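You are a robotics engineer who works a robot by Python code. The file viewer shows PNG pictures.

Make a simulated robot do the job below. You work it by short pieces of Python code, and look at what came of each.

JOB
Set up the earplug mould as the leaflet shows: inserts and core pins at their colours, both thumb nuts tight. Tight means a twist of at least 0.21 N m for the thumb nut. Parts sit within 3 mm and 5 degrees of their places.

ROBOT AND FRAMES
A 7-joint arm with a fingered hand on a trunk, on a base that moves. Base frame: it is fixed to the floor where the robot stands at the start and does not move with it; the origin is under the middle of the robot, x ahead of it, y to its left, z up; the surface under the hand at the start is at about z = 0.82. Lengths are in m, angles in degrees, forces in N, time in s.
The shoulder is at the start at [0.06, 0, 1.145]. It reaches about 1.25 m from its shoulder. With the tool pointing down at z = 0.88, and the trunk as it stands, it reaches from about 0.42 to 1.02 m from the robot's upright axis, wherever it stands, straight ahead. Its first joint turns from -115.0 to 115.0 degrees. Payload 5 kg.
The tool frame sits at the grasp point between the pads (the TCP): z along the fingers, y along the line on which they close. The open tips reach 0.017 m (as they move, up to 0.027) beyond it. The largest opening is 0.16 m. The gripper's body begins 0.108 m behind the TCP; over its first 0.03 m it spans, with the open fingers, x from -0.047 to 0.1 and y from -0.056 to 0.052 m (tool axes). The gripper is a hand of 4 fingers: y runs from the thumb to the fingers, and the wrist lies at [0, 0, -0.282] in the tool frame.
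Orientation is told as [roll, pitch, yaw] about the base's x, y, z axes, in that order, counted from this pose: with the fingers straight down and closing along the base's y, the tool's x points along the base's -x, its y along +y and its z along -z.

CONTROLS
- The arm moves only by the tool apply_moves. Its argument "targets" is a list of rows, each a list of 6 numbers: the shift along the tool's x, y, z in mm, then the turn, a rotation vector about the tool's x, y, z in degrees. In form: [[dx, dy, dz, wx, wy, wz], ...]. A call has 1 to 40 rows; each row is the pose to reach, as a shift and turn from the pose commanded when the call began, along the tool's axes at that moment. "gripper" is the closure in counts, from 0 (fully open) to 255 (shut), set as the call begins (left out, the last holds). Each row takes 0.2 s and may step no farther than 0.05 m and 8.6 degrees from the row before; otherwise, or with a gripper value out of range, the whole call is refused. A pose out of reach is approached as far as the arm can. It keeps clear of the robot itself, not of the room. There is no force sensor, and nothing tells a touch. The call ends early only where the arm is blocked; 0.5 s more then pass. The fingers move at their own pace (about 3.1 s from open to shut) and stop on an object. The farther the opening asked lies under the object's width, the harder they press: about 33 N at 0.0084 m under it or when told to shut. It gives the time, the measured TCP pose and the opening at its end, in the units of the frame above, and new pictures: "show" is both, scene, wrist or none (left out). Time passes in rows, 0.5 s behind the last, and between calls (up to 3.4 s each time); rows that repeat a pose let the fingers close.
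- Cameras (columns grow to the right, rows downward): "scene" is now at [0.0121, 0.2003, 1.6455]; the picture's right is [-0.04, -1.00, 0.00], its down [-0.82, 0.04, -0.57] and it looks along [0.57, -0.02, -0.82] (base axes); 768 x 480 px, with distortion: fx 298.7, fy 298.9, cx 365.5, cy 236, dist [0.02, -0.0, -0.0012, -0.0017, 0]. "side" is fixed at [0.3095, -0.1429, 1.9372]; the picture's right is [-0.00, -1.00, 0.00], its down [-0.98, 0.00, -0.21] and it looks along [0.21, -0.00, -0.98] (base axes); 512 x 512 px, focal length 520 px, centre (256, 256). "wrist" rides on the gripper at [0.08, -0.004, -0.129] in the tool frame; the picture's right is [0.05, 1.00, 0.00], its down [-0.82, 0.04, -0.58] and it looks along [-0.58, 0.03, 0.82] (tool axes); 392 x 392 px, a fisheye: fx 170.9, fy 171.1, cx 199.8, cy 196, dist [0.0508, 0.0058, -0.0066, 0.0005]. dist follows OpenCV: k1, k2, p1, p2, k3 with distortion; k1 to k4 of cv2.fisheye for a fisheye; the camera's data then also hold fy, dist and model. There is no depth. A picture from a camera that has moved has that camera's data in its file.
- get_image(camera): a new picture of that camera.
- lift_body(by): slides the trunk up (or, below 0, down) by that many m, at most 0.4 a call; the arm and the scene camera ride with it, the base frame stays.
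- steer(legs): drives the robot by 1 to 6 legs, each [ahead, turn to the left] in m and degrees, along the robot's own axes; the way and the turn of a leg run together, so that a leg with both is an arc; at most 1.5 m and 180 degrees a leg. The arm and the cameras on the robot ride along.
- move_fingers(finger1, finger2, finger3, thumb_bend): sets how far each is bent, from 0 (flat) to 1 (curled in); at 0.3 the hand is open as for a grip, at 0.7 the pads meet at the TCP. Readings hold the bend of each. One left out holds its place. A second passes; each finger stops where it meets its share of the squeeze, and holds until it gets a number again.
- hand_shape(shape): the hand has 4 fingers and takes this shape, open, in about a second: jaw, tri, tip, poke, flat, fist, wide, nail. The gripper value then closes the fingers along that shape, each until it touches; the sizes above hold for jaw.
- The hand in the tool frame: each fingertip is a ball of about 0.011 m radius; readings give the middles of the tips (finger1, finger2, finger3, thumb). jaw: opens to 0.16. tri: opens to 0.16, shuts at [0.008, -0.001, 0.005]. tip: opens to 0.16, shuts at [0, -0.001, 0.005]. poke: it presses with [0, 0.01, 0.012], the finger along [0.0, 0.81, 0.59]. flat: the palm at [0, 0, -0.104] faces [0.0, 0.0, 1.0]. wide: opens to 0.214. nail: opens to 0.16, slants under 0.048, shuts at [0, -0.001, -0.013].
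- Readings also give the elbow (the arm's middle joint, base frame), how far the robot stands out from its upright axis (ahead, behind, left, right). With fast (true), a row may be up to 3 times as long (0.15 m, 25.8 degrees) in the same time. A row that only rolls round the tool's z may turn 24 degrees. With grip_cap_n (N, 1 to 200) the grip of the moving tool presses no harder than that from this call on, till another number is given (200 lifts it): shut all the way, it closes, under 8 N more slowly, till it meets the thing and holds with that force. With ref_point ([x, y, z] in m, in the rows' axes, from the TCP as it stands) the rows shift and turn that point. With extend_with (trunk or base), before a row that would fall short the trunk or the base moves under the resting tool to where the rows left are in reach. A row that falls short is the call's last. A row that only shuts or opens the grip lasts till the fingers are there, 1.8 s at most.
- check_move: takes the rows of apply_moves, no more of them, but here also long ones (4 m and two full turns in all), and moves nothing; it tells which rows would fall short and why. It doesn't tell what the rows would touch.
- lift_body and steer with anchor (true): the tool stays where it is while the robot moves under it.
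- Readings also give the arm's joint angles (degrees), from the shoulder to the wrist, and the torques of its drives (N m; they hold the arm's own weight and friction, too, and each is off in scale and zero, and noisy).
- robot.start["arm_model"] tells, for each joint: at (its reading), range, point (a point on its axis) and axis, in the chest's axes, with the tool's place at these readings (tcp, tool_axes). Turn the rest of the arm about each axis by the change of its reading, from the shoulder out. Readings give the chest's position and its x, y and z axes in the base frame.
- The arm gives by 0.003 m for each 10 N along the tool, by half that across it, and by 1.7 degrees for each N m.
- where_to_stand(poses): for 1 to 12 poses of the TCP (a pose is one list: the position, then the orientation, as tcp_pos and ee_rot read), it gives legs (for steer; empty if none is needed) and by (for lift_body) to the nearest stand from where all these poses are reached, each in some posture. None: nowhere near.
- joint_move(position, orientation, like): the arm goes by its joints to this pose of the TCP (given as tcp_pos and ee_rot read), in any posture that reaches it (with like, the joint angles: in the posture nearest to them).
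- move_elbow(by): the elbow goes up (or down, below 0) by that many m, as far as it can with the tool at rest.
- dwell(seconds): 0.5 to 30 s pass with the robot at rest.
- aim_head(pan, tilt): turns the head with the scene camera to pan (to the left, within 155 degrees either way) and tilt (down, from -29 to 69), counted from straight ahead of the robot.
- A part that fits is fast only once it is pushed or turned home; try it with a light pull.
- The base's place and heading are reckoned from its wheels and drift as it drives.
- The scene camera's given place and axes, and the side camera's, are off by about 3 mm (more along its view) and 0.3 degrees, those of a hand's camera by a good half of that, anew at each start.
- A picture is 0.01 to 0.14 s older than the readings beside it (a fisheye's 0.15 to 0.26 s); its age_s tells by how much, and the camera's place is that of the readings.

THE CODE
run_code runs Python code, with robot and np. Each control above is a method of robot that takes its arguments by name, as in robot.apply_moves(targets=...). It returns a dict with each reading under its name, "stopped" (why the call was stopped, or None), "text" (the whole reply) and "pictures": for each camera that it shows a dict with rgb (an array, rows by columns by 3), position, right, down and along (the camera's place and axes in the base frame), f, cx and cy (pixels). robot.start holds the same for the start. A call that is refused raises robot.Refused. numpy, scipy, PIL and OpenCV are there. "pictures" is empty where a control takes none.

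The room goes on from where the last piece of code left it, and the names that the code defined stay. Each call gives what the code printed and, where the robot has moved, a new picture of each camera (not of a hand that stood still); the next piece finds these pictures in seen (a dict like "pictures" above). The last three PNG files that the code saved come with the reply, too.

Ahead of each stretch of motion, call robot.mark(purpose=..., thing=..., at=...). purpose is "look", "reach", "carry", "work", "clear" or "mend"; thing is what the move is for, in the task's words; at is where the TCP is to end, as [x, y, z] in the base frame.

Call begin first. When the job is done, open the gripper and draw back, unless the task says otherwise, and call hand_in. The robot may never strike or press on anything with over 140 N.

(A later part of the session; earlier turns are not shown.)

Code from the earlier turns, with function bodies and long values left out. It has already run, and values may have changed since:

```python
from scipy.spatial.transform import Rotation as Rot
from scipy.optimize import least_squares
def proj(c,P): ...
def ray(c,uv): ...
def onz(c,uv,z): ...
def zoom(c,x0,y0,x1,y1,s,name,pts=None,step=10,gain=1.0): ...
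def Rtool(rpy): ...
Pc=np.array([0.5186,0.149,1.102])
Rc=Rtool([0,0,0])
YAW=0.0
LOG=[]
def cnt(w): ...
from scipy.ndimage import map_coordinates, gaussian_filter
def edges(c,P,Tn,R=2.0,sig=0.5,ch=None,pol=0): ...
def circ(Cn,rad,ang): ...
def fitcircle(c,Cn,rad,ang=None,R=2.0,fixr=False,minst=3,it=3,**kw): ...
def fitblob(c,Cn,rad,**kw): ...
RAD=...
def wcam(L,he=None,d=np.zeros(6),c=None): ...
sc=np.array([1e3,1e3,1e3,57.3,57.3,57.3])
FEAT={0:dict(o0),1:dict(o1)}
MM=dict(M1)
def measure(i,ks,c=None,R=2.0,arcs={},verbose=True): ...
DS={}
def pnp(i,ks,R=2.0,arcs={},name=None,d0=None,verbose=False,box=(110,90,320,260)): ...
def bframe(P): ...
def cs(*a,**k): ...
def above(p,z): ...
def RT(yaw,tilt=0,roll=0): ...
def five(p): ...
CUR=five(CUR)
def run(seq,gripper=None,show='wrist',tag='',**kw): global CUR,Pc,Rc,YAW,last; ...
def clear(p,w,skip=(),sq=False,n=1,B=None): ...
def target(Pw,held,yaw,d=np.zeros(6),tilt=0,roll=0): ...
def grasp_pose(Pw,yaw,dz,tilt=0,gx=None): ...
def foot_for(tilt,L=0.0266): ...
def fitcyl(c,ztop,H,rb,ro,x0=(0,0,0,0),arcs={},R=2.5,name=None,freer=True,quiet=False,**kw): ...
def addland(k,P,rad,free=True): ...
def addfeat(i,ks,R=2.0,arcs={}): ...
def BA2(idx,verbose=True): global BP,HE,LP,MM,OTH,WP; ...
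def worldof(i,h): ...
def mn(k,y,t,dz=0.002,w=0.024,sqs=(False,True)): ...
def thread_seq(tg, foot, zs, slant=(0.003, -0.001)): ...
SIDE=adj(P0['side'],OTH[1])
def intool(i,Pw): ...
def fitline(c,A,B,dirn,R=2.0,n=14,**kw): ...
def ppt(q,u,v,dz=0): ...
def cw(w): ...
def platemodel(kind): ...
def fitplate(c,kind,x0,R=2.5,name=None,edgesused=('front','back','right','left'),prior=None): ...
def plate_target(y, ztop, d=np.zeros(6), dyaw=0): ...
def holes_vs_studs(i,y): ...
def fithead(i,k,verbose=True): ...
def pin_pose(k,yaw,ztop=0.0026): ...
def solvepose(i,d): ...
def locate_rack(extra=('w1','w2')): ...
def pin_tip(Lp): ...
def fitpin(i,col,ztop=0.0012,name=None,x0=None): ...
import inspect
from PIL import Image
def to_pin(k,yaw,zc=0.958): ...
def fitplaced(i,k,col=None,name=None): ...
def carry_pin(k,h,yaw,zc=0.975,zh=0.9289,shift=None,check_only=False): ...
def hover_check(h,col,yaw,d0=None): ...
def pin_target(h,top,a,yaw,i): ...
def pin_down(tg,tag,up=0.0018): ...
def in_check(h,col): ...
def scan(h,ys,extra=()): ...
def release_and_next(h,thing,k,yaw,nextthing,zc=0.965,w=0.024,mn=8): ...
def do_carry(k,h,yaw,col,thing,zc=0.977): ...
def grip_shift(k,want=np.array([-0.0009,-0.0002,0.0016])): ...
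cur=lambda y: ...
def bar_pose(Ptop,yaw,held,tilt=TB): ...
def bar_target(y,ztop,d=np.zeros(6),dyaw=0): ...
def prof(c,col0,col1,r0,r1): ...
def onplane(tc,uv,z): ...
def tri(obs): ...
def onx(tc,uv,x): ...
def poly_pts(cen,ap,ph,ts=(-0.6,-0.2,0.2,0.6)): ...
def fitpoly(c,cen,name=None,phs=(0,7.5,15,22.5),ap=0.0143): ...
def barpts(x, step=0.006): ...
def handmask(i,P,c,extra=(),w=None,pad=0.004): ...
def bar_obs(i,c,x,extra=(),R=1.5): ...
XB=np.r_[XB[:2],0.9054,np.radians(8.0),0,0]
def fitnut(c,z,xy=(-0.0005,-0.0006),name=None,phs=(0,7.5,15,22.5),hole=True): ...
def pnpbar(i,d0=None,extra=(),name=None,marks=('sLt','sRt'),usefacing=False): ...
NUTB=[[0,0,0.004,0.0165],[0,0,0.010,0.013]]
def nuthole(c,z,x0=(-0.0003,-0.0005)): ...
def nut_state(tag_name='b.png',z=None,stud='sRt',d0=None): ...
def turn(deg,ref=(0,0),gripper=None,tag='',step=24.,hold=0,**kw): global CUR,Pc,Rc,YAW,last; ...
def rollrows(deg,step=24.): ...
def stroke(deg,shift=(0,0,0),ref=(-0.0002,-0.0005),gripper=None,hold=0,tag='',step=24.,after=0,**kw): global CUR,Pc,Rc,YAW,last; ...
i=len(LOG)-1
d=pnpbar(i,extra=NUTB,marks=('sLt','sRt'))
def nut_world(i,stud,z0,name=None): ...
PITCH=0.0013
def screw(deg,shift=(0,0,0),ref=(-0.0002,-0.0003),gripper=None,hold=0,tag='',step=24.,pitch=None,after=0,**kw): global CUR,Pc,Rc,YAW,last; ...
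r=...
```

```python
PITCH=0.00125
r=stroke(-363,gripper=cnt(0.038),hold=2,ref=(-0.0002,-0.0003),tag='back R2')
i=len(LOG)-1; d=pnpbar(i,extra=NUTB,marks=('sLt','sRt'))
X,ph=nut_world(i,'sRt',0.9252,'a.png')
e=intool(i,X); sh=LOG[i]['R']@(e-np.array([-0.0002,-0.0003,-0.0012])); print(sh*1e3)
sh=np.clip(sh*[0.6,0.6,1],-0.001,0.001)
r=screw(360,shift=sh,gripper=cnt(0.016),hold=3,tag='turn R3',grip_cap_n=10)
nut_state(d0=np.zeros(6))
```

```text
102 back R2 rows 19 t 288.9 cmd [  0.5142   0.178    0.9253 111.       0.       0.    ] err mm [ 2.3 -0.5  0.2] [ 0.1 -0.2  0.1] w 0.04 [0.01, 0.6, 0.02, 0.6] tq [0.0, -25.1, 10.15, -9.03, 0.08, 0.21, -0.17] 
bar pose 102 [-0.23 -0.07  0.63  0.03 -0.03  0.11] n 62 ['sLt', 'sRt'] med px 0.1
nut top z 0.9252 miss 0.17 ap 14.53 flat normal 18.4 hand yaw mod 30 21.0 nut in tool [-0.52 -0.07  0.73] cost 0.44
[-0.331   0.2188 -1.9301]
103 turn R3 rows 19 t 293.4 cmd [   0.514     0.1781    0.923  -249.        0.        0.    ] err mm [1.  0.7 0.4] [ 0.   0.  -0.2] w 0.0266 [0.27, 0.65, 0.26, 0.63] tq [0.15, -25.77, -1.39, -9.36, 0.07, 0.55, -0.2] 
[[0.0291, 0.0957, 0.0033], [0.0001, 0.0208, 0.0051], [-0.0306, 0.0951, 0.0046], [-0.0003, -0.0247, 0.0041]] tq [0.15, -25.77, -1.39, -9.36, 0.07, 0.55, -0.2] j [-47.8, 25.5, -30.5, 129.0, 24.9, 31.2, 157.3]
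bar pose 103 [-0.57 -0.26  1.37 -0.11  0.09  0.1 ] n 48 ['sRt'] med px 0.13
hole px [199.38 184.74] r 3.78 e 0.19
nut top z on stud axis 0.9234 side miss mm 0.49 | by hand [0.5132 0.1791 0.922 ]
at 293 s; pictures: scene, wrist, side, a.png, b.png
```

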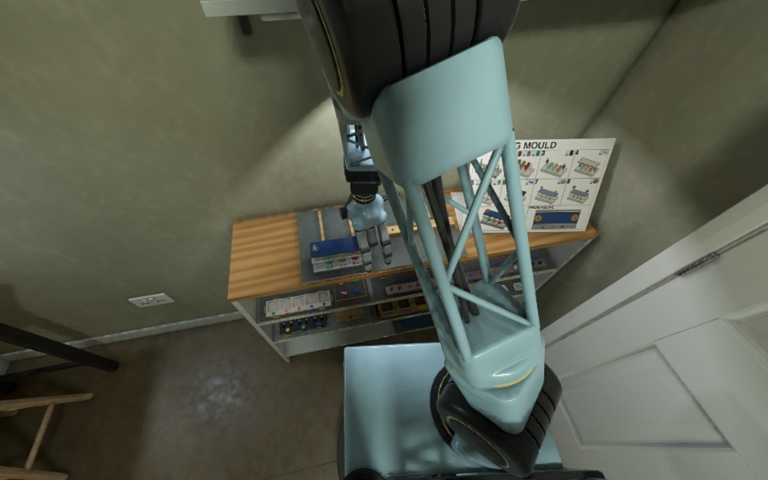

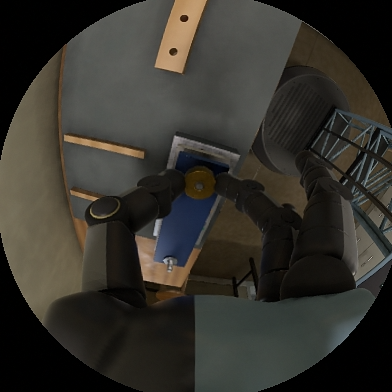

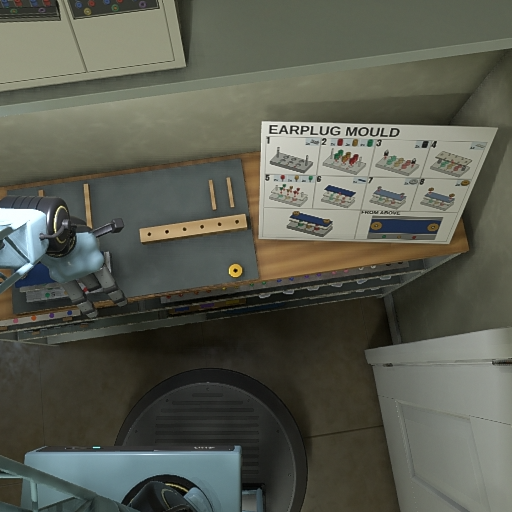

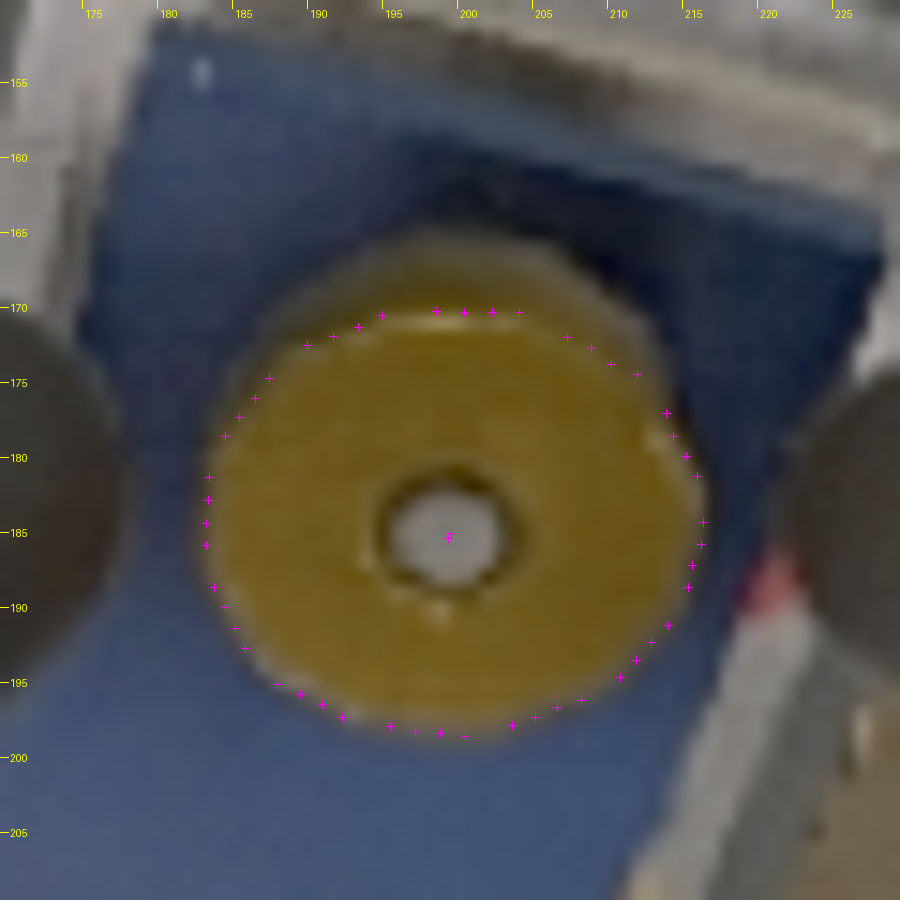

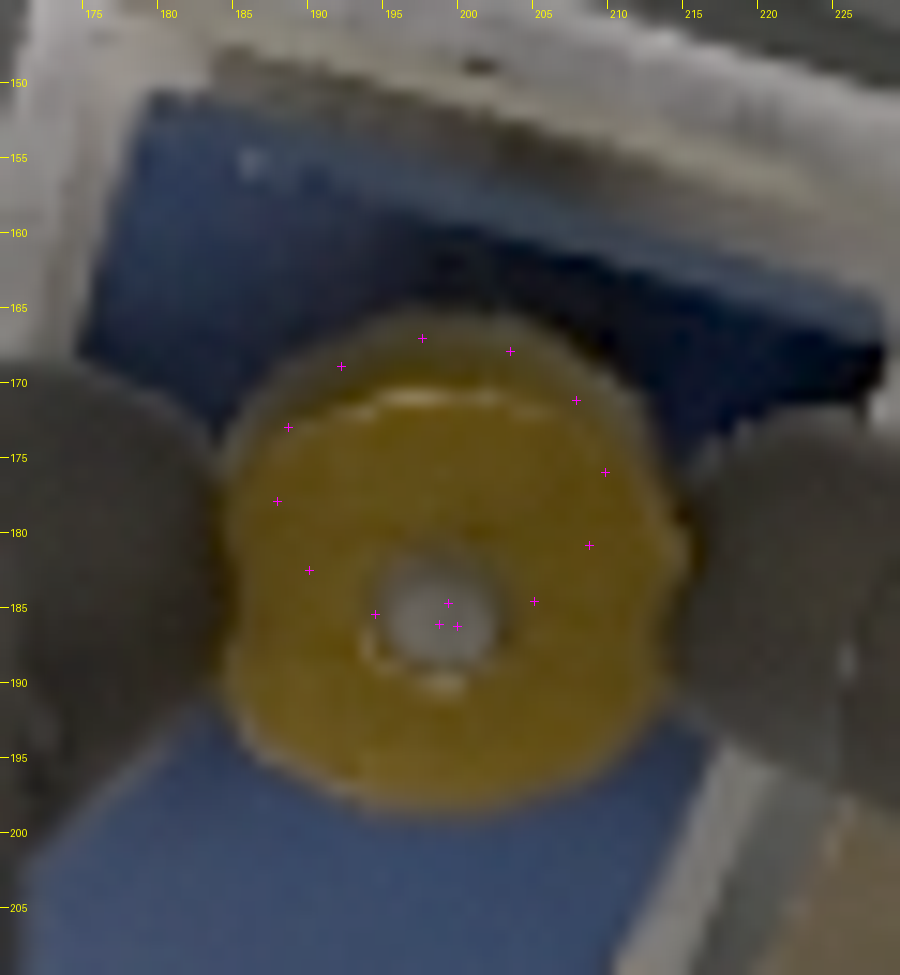

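```python
tiles=[]
for j in(101,102,103):
    c=wcam(LOG[j],d=DS[j]); P=barpts(XB)[0]; 
    pts=np.vstack([proj(c,P[::2]),proj(c,[MM['sLt']]),proj(c,circ(np.r_[MM['sLt'][:2],0.9092],0.0105,np.arange(0,360,30.))[0])])
    zoom(c,150,215,215,285,9,'t.png',pts=pts,gain=1.2,step=10); tiles.append(np.array(Image.open('t.png').convert('RGB')))
Image.fromarray(np.hstack(tiles)).save('a.png')
zoom(seen['side'],5,245,85,315,12,'b.png',gain=1.3,step=10)
zoom(seen['scene'],300,225,380,285,12,'c.png',gain=1.3,step=10)
import os; os.remove('t.png')
```

```text
at 293 s; pictures: a.png, b.png, c.png
```

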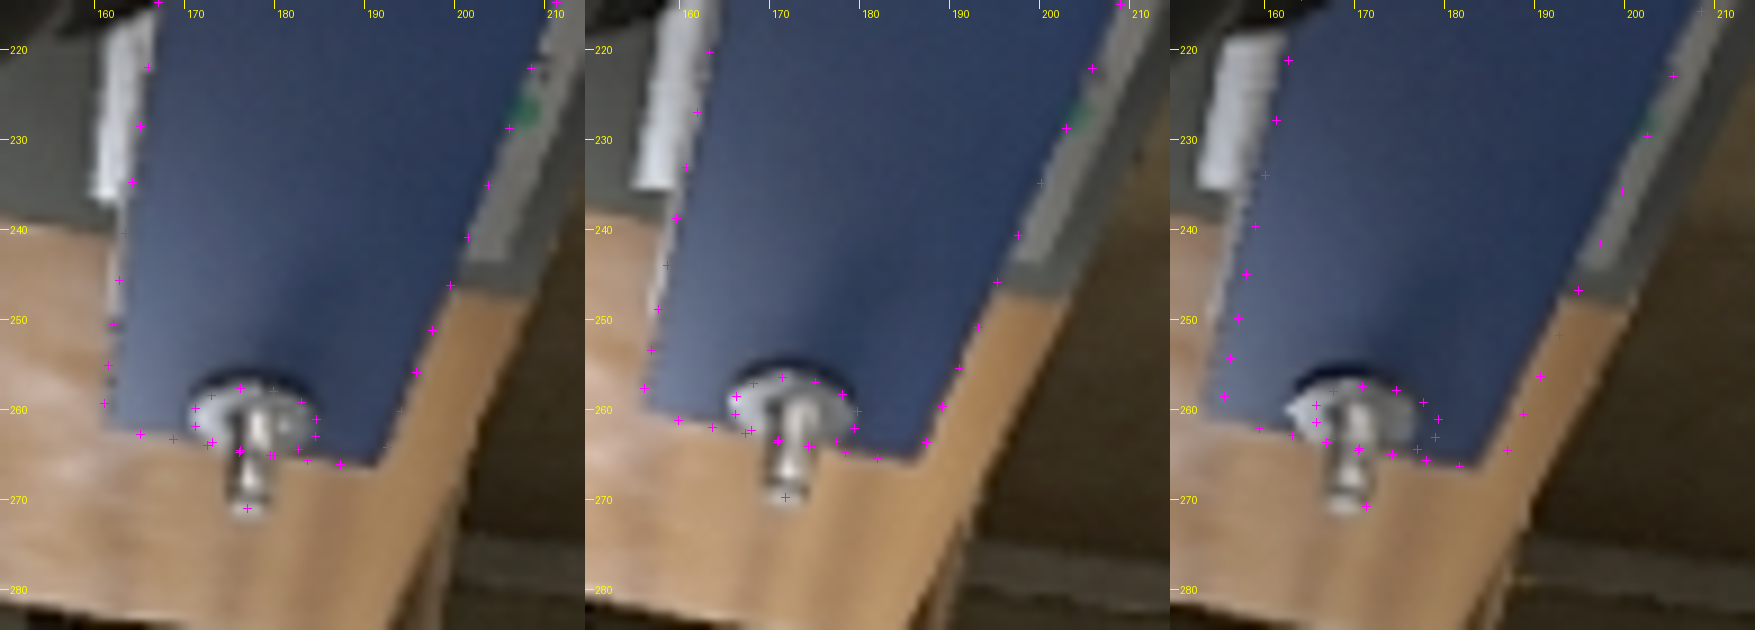

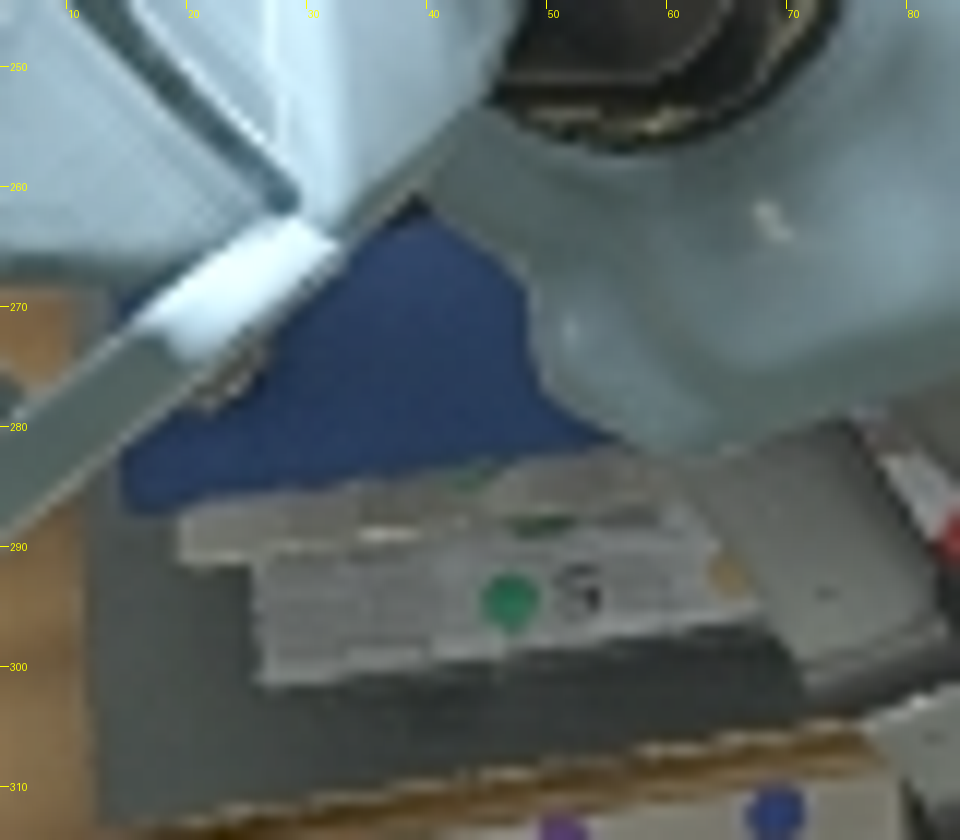

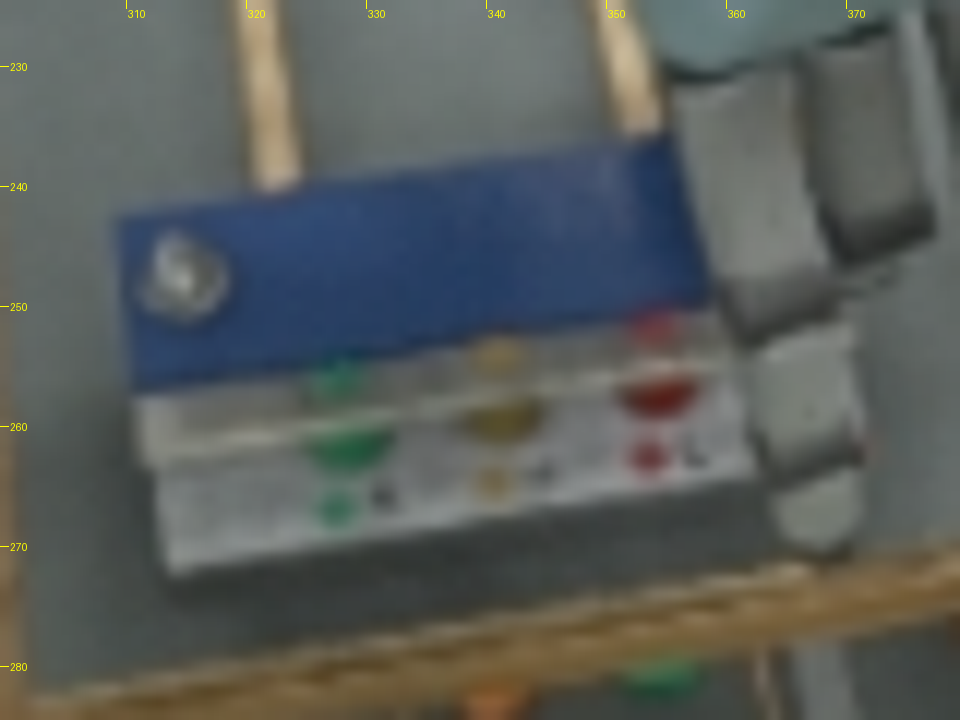

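```python
src=inspect.getsource(pnpbar).replace("d[3:]/np.radians(0.2)","d[3:]/np.radians([0.2,0.2,0.8])").replace("range(3)","range(4)").replace("R=2.0 if it==0 else 1.2","R=3.0 if it==0 else (1.8 if it==1 else 1.2)")
exec(src)
d=pnpbar(103,extra=NUTB,d0=np.array([0,0,0.001,0,0,0.012]))
r=stroke(-360,gripper=cnt(0.038),hold=2,ref=(-0.0002,-0.0003),tag='back R3')
i=len(LOG)-1; d=pnpbar(i,extra=NUTB,marks=('sLt','sRt'))
X,ph=nut_world(i,'sRt',0.9240,'a.png')
e=intool(i,X); sh=LOG[i]['R']@(e-np.array([-0.0002,-0.0003,-0.0010])); print(sh*1e3)
sh=np.clip(sh*[0.6,0.6,0.7],-0.001,0.001)
r=screw(180,shift=sh,gripper=cnt(0.016),hold=3,tag='turn R4a',grip_cap_n=10)
def fresh(i=None):
    i=len(LOG)-1 if i is None else i
    LOG[i]['r']['pictures']['wrist']=robot.get_image(camera='wrist')['pictures']['wrist']
i=len(LOG)-1
d=pnp(i,['dR','dY','dG','sLt'],R=2.5); c=wcam(LOG[i],d=d)
zoom(c,130,20,330,230,5.5,'b.png',pts=np.vstack([proj(c,barpts(XB)[0][::2]),proj(c,circ(np.r_[MM['sLt'][:2],0.9092],0.0105,np.arange(0,360,30.))[0])]),gain=1.4,step=20)
```

```text
bar pose 103 [-0.62  0.25  0.41 -0.02 -0.02  1.44] n 60 ['sLt', 'sRt'] med px 0.09
104 back R3 rows 18 t 298.7 cmd [  0.514    0.1781   0.923  111.       0.       0.    ] err mm [1.  0.8 0.6] [ 0.  -0.1  0.4] w 0.0385 [0.01, 0.61, 0.01, 0.6] tq [-0.5, -26.17, 10.1, -9.25, 0.11, 0.13, -0.29] 
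bar pose 104 [-0.86  0.08  0.32 -0.07  0.    0.23] n 61 ['sLt', 'sRt'] med px 0.1
nut top z 0.9241 miss 0.12 ap 14.53 flat normal 19.7 hand yaw mod 30 21.0 nut in tool [ 0.04 -0.78 -0.8 ] cost 0.34
[ 0.5358 -0.05   -0.1961]
105 turn R4a rows 12 t 302.2 cmd [  0.5147   0.1787   0.9223 -69.       0.       0.    ] err mm [ 2.6 -1.3  0.7] [-0.1 -0.1 -0.5] w 0.0246 [0.27, 0.65, 0.27, 0.64] tq [-1.93, -26.15, 4.36, -11.74, 0.46, -0.46, -0.29] 
pose 105 [-0.23 -0.13  1.09 -0.05  0.17  0.94] n 4 of 4 rms px 0.2 []
at 302 s; pictures: scene, wrist, side, a.png, b.png
```

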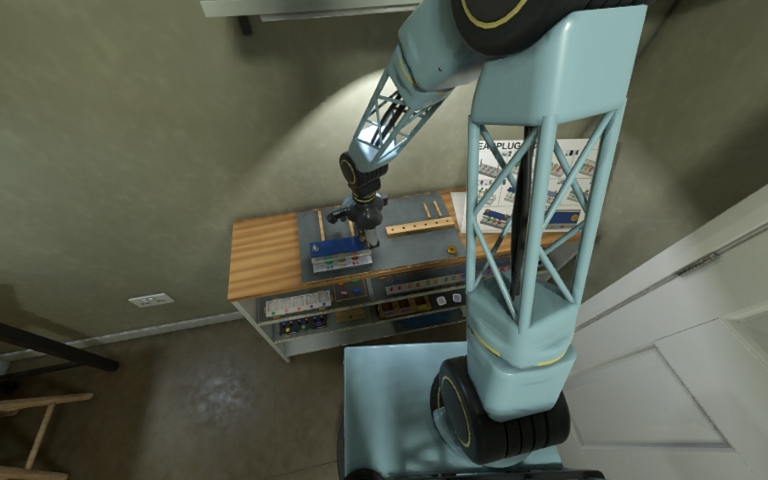

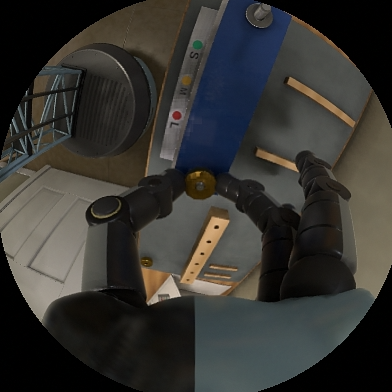

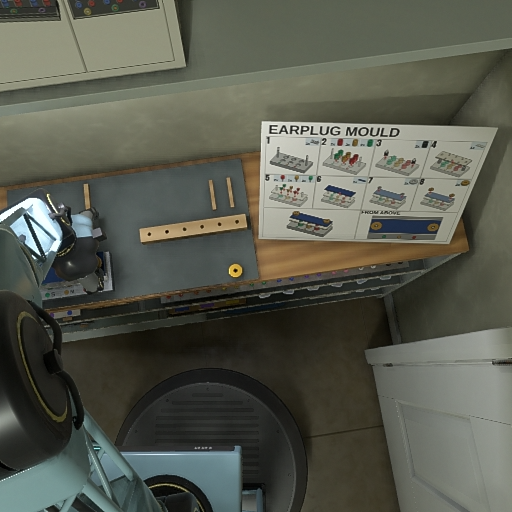

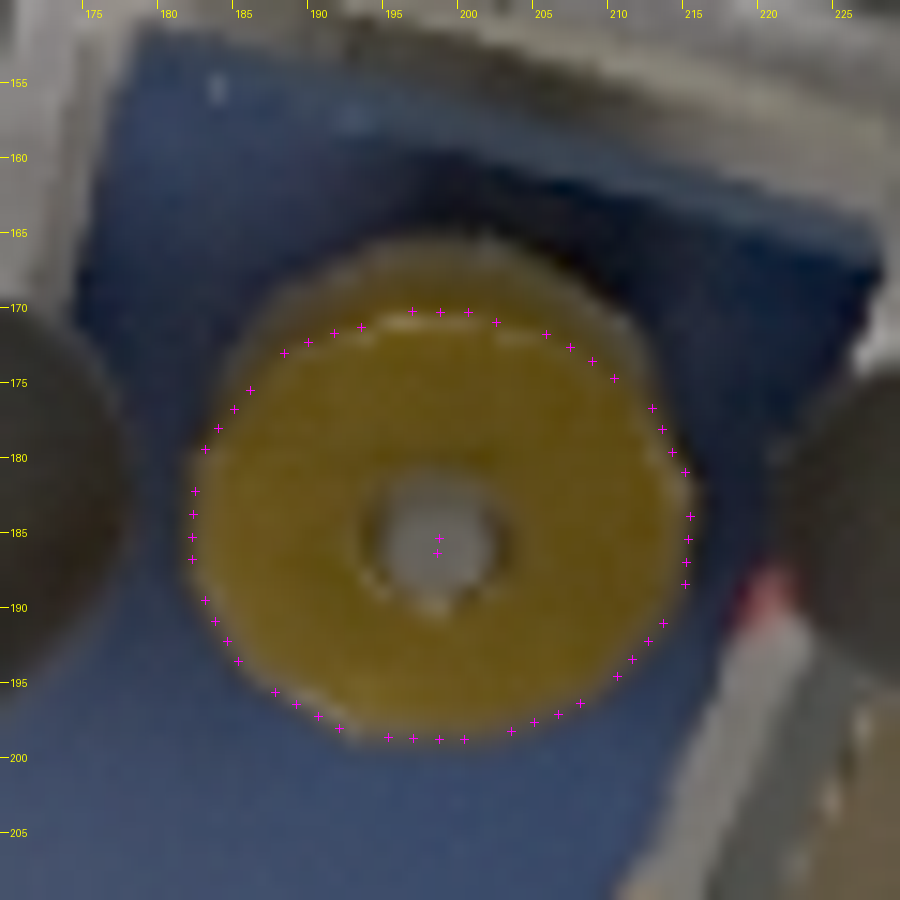

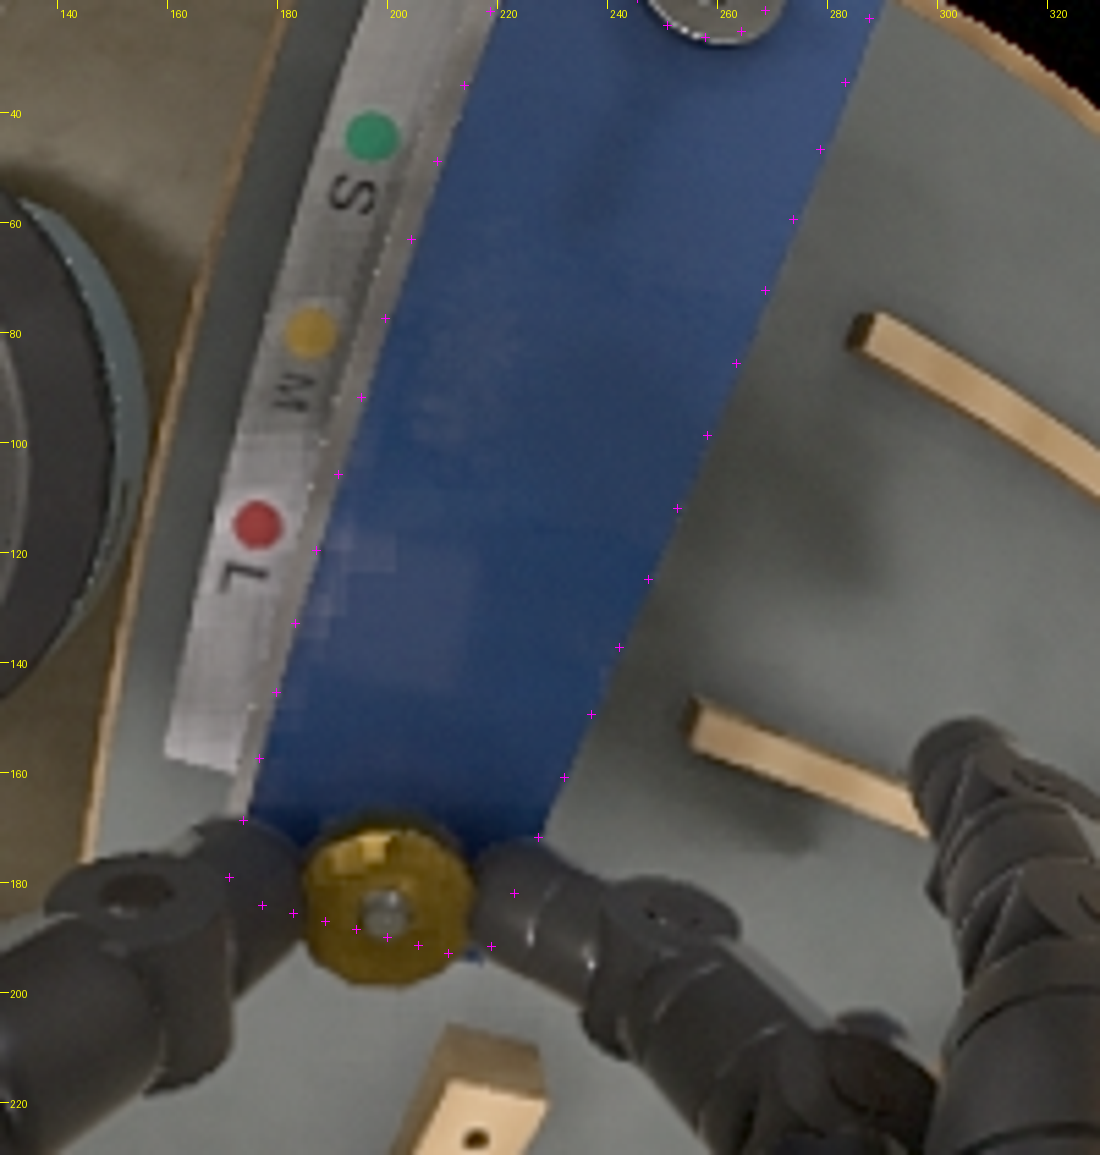

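```python
def pnp2(i,ks,d0=None,sy=0.8,R=2.5):
    L=LOG[i]; d=np.zeros(6) if d0 is None else np.array(d0)
    for it in range(3):
        measure(i,ks,c=wcam(L,d=d),R=R if it==0 else 1.3,verbose=False); o=FEAT[i]; kk=list(o)
        s=least_squares(lambda d:np.r_[((proj(wcam(L,d=d),[MM[k] for k in kk])-np.array([o[k] for k in kk]))/0.15).ravel(),d[:3]/[0.0007,0.0007,0.001],d[3:]/np.radians([0.2,0.2,sy])],d,loss='soft_l1',x_scale=1e-3); d=s.x
    DS[i]=d; print('pose',i,(d*sc).round(2),kk,'rms px',(np.std(s.fun[:-6])*0.15).round(2)); return d
def washer_uv(i,stud,z=0.9092):
    c=wcam(LOG[i],d=DS[i]); cen=np.r_[MM[stud][:2],z]; a0=np.degrees(np.arctan2(*(c['position']-cen)[[1,0]]))
    P,rr,e,uv=fitcircle(c,cen,0.0105,ang=a0+np.r_[60:141:8,-140:-59:8,-40:41:10],R=1.8); print(i,'washer',stud,'u,v mm',((bframe(P[None])-bframe(cen[None]))*1e3).round(2),'r',round(rr*1e3,2),round(e,2)); return uv
fresh(105)
d=pnp2(105,['dR','dY','dG','sLt'],d0=DS[105])
for j in(88,89,90,91,105): uv=washer_uv(j,'sLt')
c=wcam(LOG[105],d=d)
zoom(c,215,0,305,70,12,'a.png',pts=np.vstack([uv,proj(c,barpts(XB)[0]),proj(c,[MM['sLt']])]),gain=1.3,step=10)
zoom(c,175,160,225,205,18,'b.png',pts=proj(c,[MM['sRt']]),gain=1.6,step=5)
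print([k for k in robot.get_image(camera='side')])
```

```text
pose 105 [-0.21  0.02 -0.24 -0.02  0.01  1.26] ['dR', 'dY', 'dG'] rms px 0.02
88 washer sLt u,v mm [[1.22 0.46]] r 10.78 0.11
89 washer sLt u,v mm [[ 0.57 -0.41]] r 10.69 0.09
90 washer sLt u,v mm [[ 0.69 -0.43]] r 10.65 0.08
91 washer sLt u,v mm [[0.91 0.33]] r 10.71 0.08
105 washer sLt u,v mm [[ 0.97 -0.39]] r 10.58 0.08
['stopped', 'text', 'taken', 'pictures']
at 302 s; pictures: a.png, b.png
```

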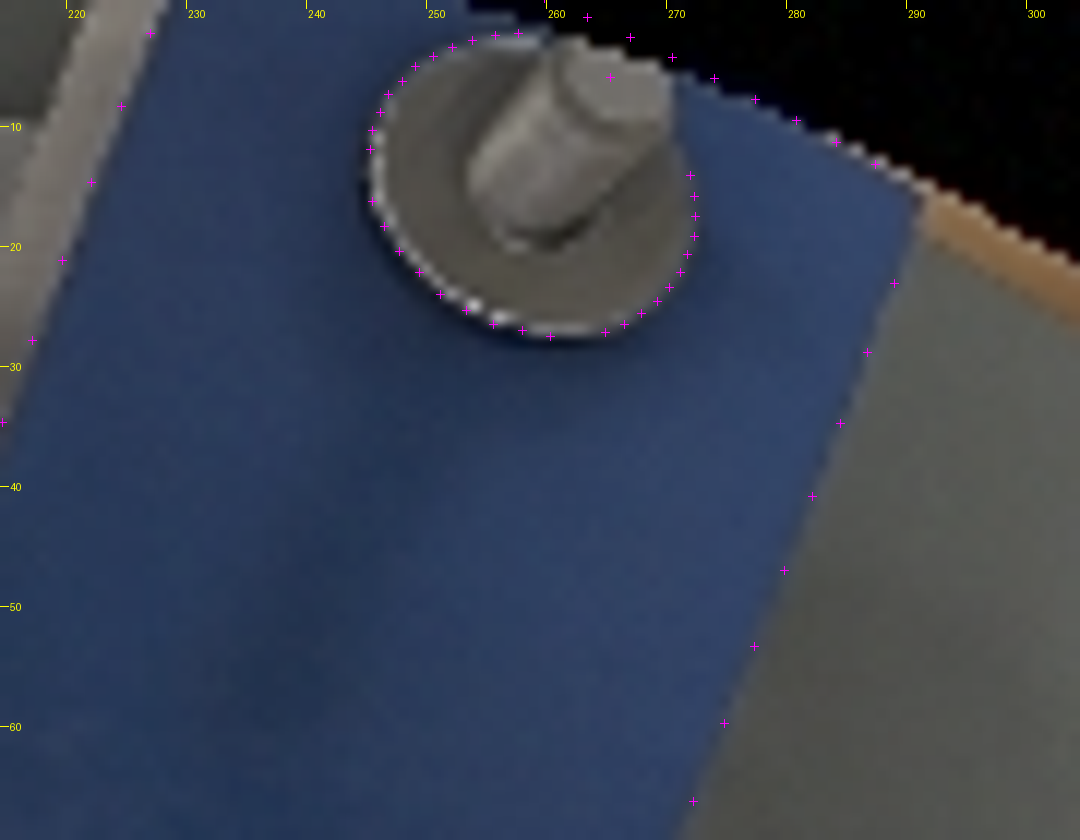

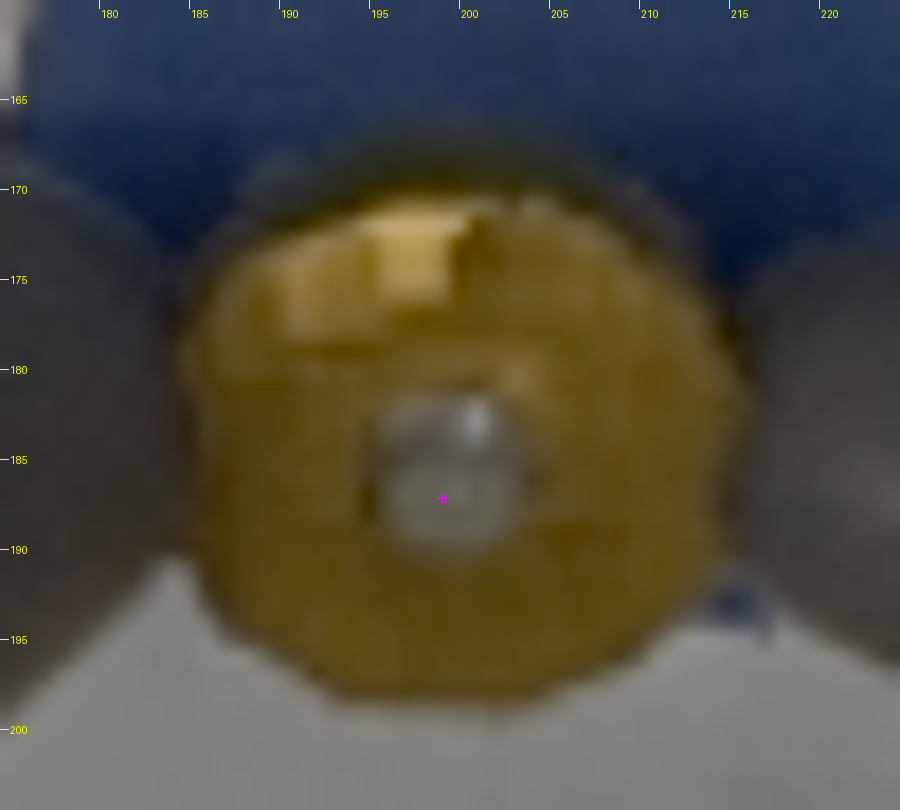

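```python
r=screw(180,tag='turn R4b')
i=len(LOG)-1; d=pnpbar(i,extra=NUTB,d0=np.array([0,0,0.0005,0,0,0.015]))
def far_view(js,stud,name='a.png'):
    tiles=[]
    for j in js:
        c=wcam(LOG[j],d=DS[j]); P=barpts(XB)[0]; uv0=proj(c,[MM[stud]])[0].round().astype(int)
        pts=np.vstack([proj(c,P[::2]),proj(c,[MM[stud]]),proj(c,circ(np.r_[MM[stud][:2],0.9092],0.0105,np.arange(0,360,30.))[0])])
        zoom(c,uv0[0]-25,uv0[1]-40,uv0[0]+25,uv0[1]+12,14,'t.png',pts=pts,gain=1.2,step=10); tiles.append(np.array(Image.open('t.png').convert('RGB')))
    os.remove('t.png'); Image.fromarray(np.hstack(tiles)).save(name)
far_view((103,i),'sLt')
zoom(wcam(LOG[i],d=d),170,150,230,210,15,'b.png',pts=proj(wcam(LOG[i],d=d),[MM['sRt']]),gain=1.6,step=5)
```

```text
106 turn R4b rows 9 t 304.5 cmd [   0.5143    0.1781    0.9216 -249.        0.        0.    ] err mm [ 2.6 -0.5  0.9] [ 0.2 -0.2 -0.5] w 0.0249 [0.27, 0.65, 0.27, 0.64] tq [1.0, -26.07, -3.08, -9.41, -0.15, 0.32, -0.17] 
bar pose 106 [-1.16 -0.04 -0.09 -0.13  0.17  2.24] n 59 ['sLt', 'sRt'] med px 0.17
at 304 s; pictures: scene, wrist, side, a.png, b.png
```

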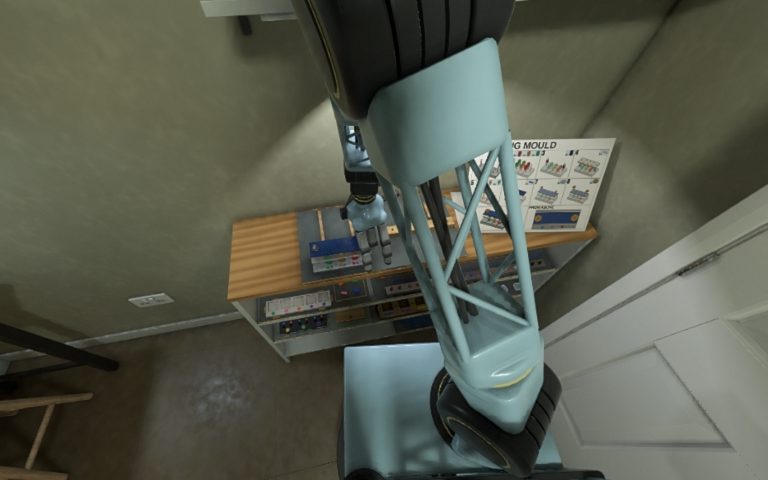

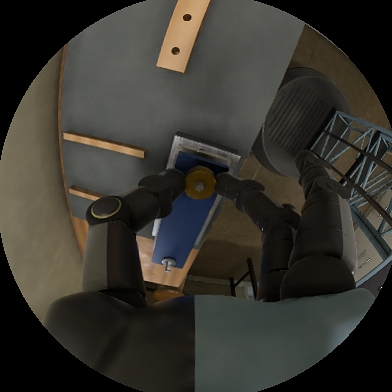

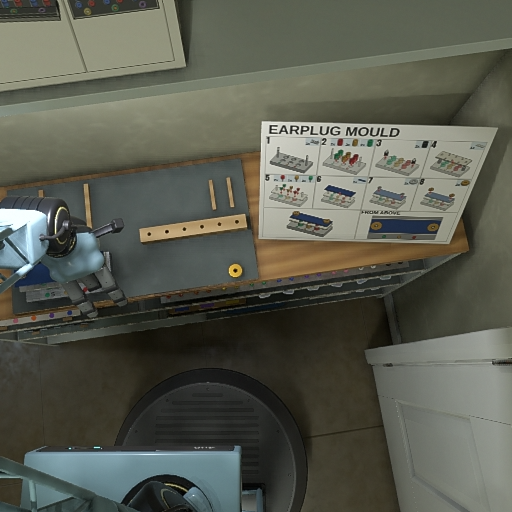

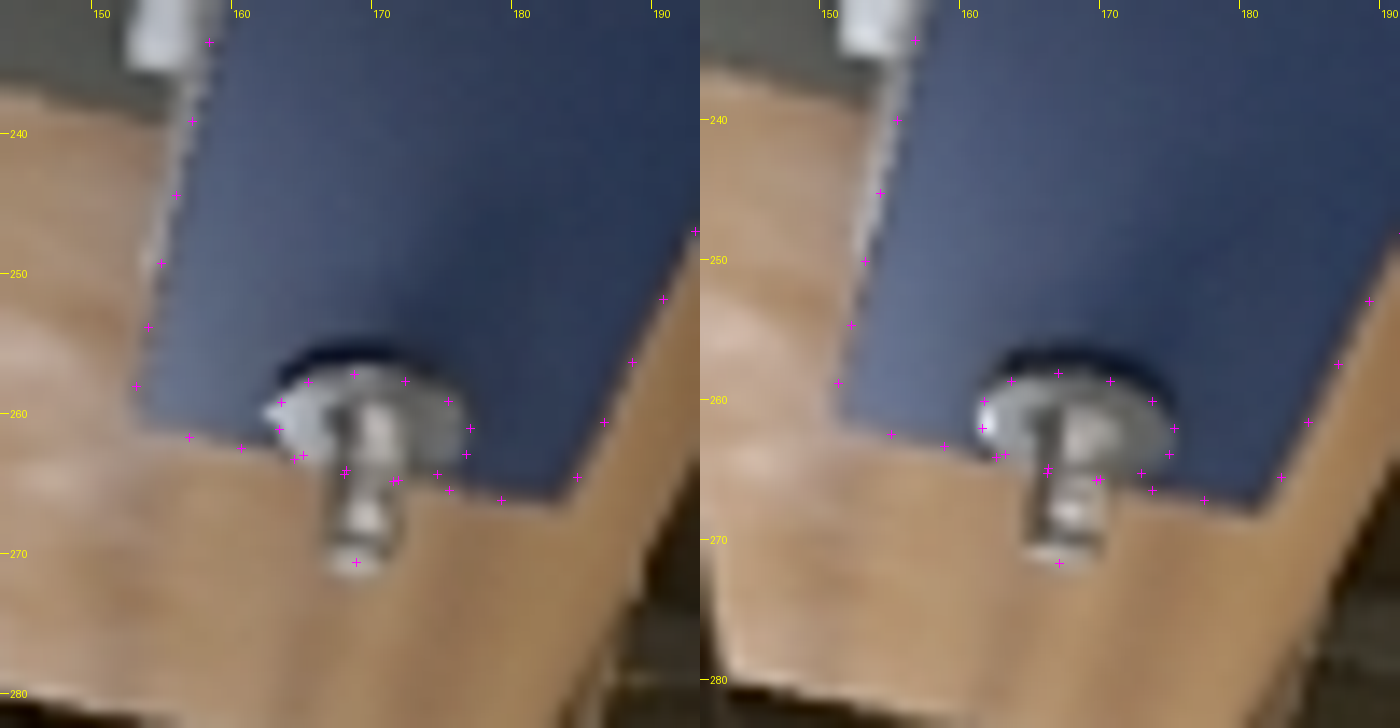

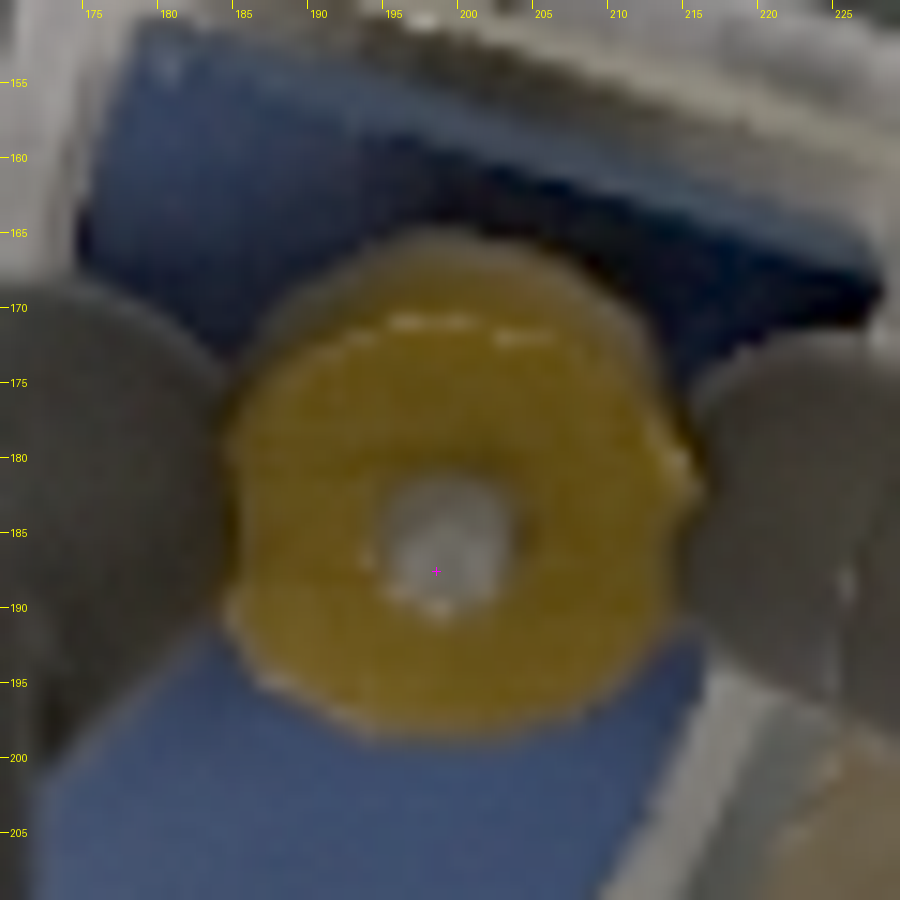

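```python
print(seen['wrist'].get('age_s'), LOG[106]['r']['pictures']['wrist'].get('age_s'))
fresh(106); print(LOG[106]['r']['pictures']['wrist'].get('age_s'))
d=pnpbar(106,extra=NUTB,d0=np.array([0,0,0.0005,0,0,0.01]))
def tiltfit(i,stud_far='sLt'):
    # pose from the stud tops and the base's top edges is not tied to the bar; here: height of the bar's far end edge against the far stud's top
    c=wcam(LOG[i],d=DS[i]); sg=1 if stud_far=='sLt' else -1
    e1=np.array([np.cos(XB[3]),np.sin(XB[3]),0]); e2=np.array([-e1[1],e1[0],0])
    us=np.r_[-0.022:-0.0119:0.002,0.014:0.0221:0.002]; P=XB[:3]+sg*0.09*e2+us[:,None]*e1
    uv,n,st=edges(c,P,np.tile(e1,(len(P),1)),R=1.8); J=((proj(c,P+[0,0,0.001])-proj(c,P))*n).sum(1); dz=((uv-proj(c,P))*n).sum(1)/J
    a0=np.degrees(np.arctan2(*(c['position']-MM[stud_far])[[1,0]])); Q,T=circ(MM[stud_far],0.0032,a0+180+np.arange(-30,31,15.))
    uv2,n2,st2=edges(c,Q,T,R=1.8); J2=((proj(c,Q+[0,0,0.001])-proj(c,Q))*n2).sum(1); dz2=((uv2-proj(c,Q))*n2).sum(1)/J2
    print(i,'bar end dz',np.mean(dz).round(2),'stud dz',np.mean(dz2).round(2),'diff',(np.mean(dz)-np.mean(dz2)).round(2))
for j in(97,98,99,100,101,102,103,104,106): tiltfit(j)
far_view((104,106),'sLt')
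c=seen['side']
for k in('dG','dR'):
    cs_=dict(SIDE); cs_['rgb']=c['rgb']; uv,rr,e,pts=fitblob(cs_,MM[k],RAD[k],R=1.5); print(k,(uv-proj(cs_,[MM[k]])[0]).round(2),e)
```

```text
0.183 0.183
0.183
bar pose 106 [-1.16 -0.06 -0.09 -0.13  0.17  2.24] n 59 ['sLt', 'sRt'] med px 0.17
97 bar end dz -0.21 stud dz -2.9 diff 2.69
98 bar end dz -0.36 stud dz -2.78 diff 2.42
99 bar end dz 0.28 stud dz -2.01 diff 2.29
100 bar end dz -0.26 stud dz -2.26 diff 2.0
101 bar end dz -0.31 stud dz -1.05 diff 0.74
102 bar end dz -0.14 stud dz -0.58 diff 0.43
103 bar end dz -0.21 stud dz -0.09 diff -0.12
104 bar end dz -0.21 stud dz -2.76 diff 2.54
106 bar end dz 0.57 stud dz -1.15 diff 1.72
dG [ 0.12 -0.29] 0.04418797751489502
dR [-0.05 -0.34] 0.12982986399248095
at 304 s; pictures: a.png
```

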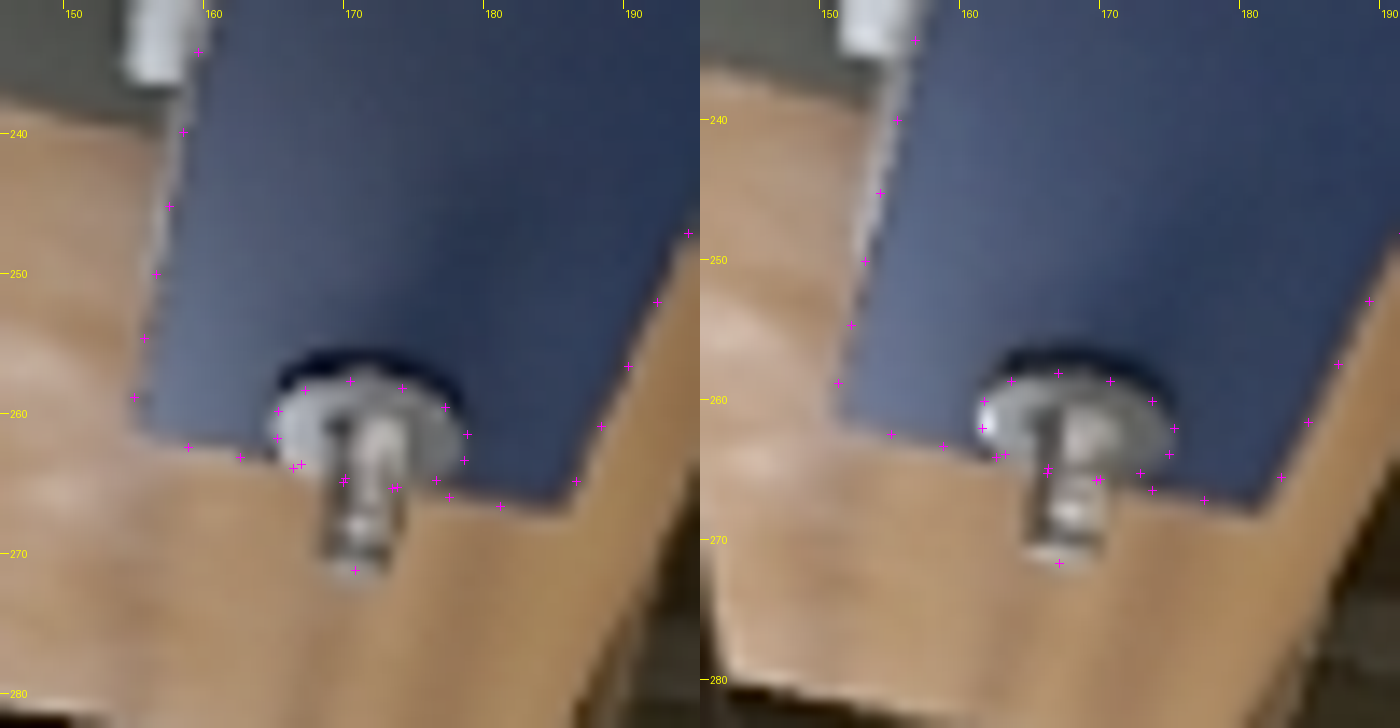

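```python
import cv2
def track(i0,i1,P,half=4):
    """where world points P (valid in picture i0) show up in picture i1"""
    c0=wcam(LOG[i0],d=DS[i0]); c1=wcam(LOG[i1],d=DS[i1]); out=[]
    g0=c0['rgb'].astype(float); g1=c1['rgb'].astype(float)
    for X in P:
        u0=proj(c0,[X])[0]; gy,gx=np.mgrid[-half:half+0.1:0.5,-half:half+0.1:0.5]; q0=np.c_[gx.ravel(),gy.ravel()]+u0
        W=onz(c0,q0,X[2]); q1=proj(c1,W); smp=lambda g,q:np.stack([map_coordinates(g[...,k],[q[:,1],q[:,0]],order=3,mode='nearest') for k in range(3)],1)
        a=smp(g0,q0)
        def f(y): b=smp(g1,q1+y[:2]); return ((b-b.mean(0))*y[2]-(a-a.mean(0))).ravel()/5
        s=least_squares(f,[0,0,1.],diff_step=None,x_scale=[1,1,.3],loss='soft_l1'); out.append(proj(c1,[X])[0]+s.x[:2])
    return np.array(out)
def relpose(i0,i1,P):
    for it in range(2):
        uv=track(i0,i1,P); L=LOG[i1]
        s=least_squares(lambda d:np.r_[((proj(wcam(L,d=d),P)-uv)/0.15).ravel(),d[:3]/0.002,d[3:]/np.radians([0.4,0.4,2])],DS[i1],loss='soft_l1',x_scale=1e-3); DS[i1]=s.x
    print(i1,'rel pose',(s.x*sc).round(2),'res px',(s.fun[:-6]*0.15).round(2))
c=wcam(LOG[104],d=DS[104]); zoom(c,40,0,300,290,4.5,'a.png',gain=1.3,step=20)
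```

```text
at 304 s; pictures: a.png
```

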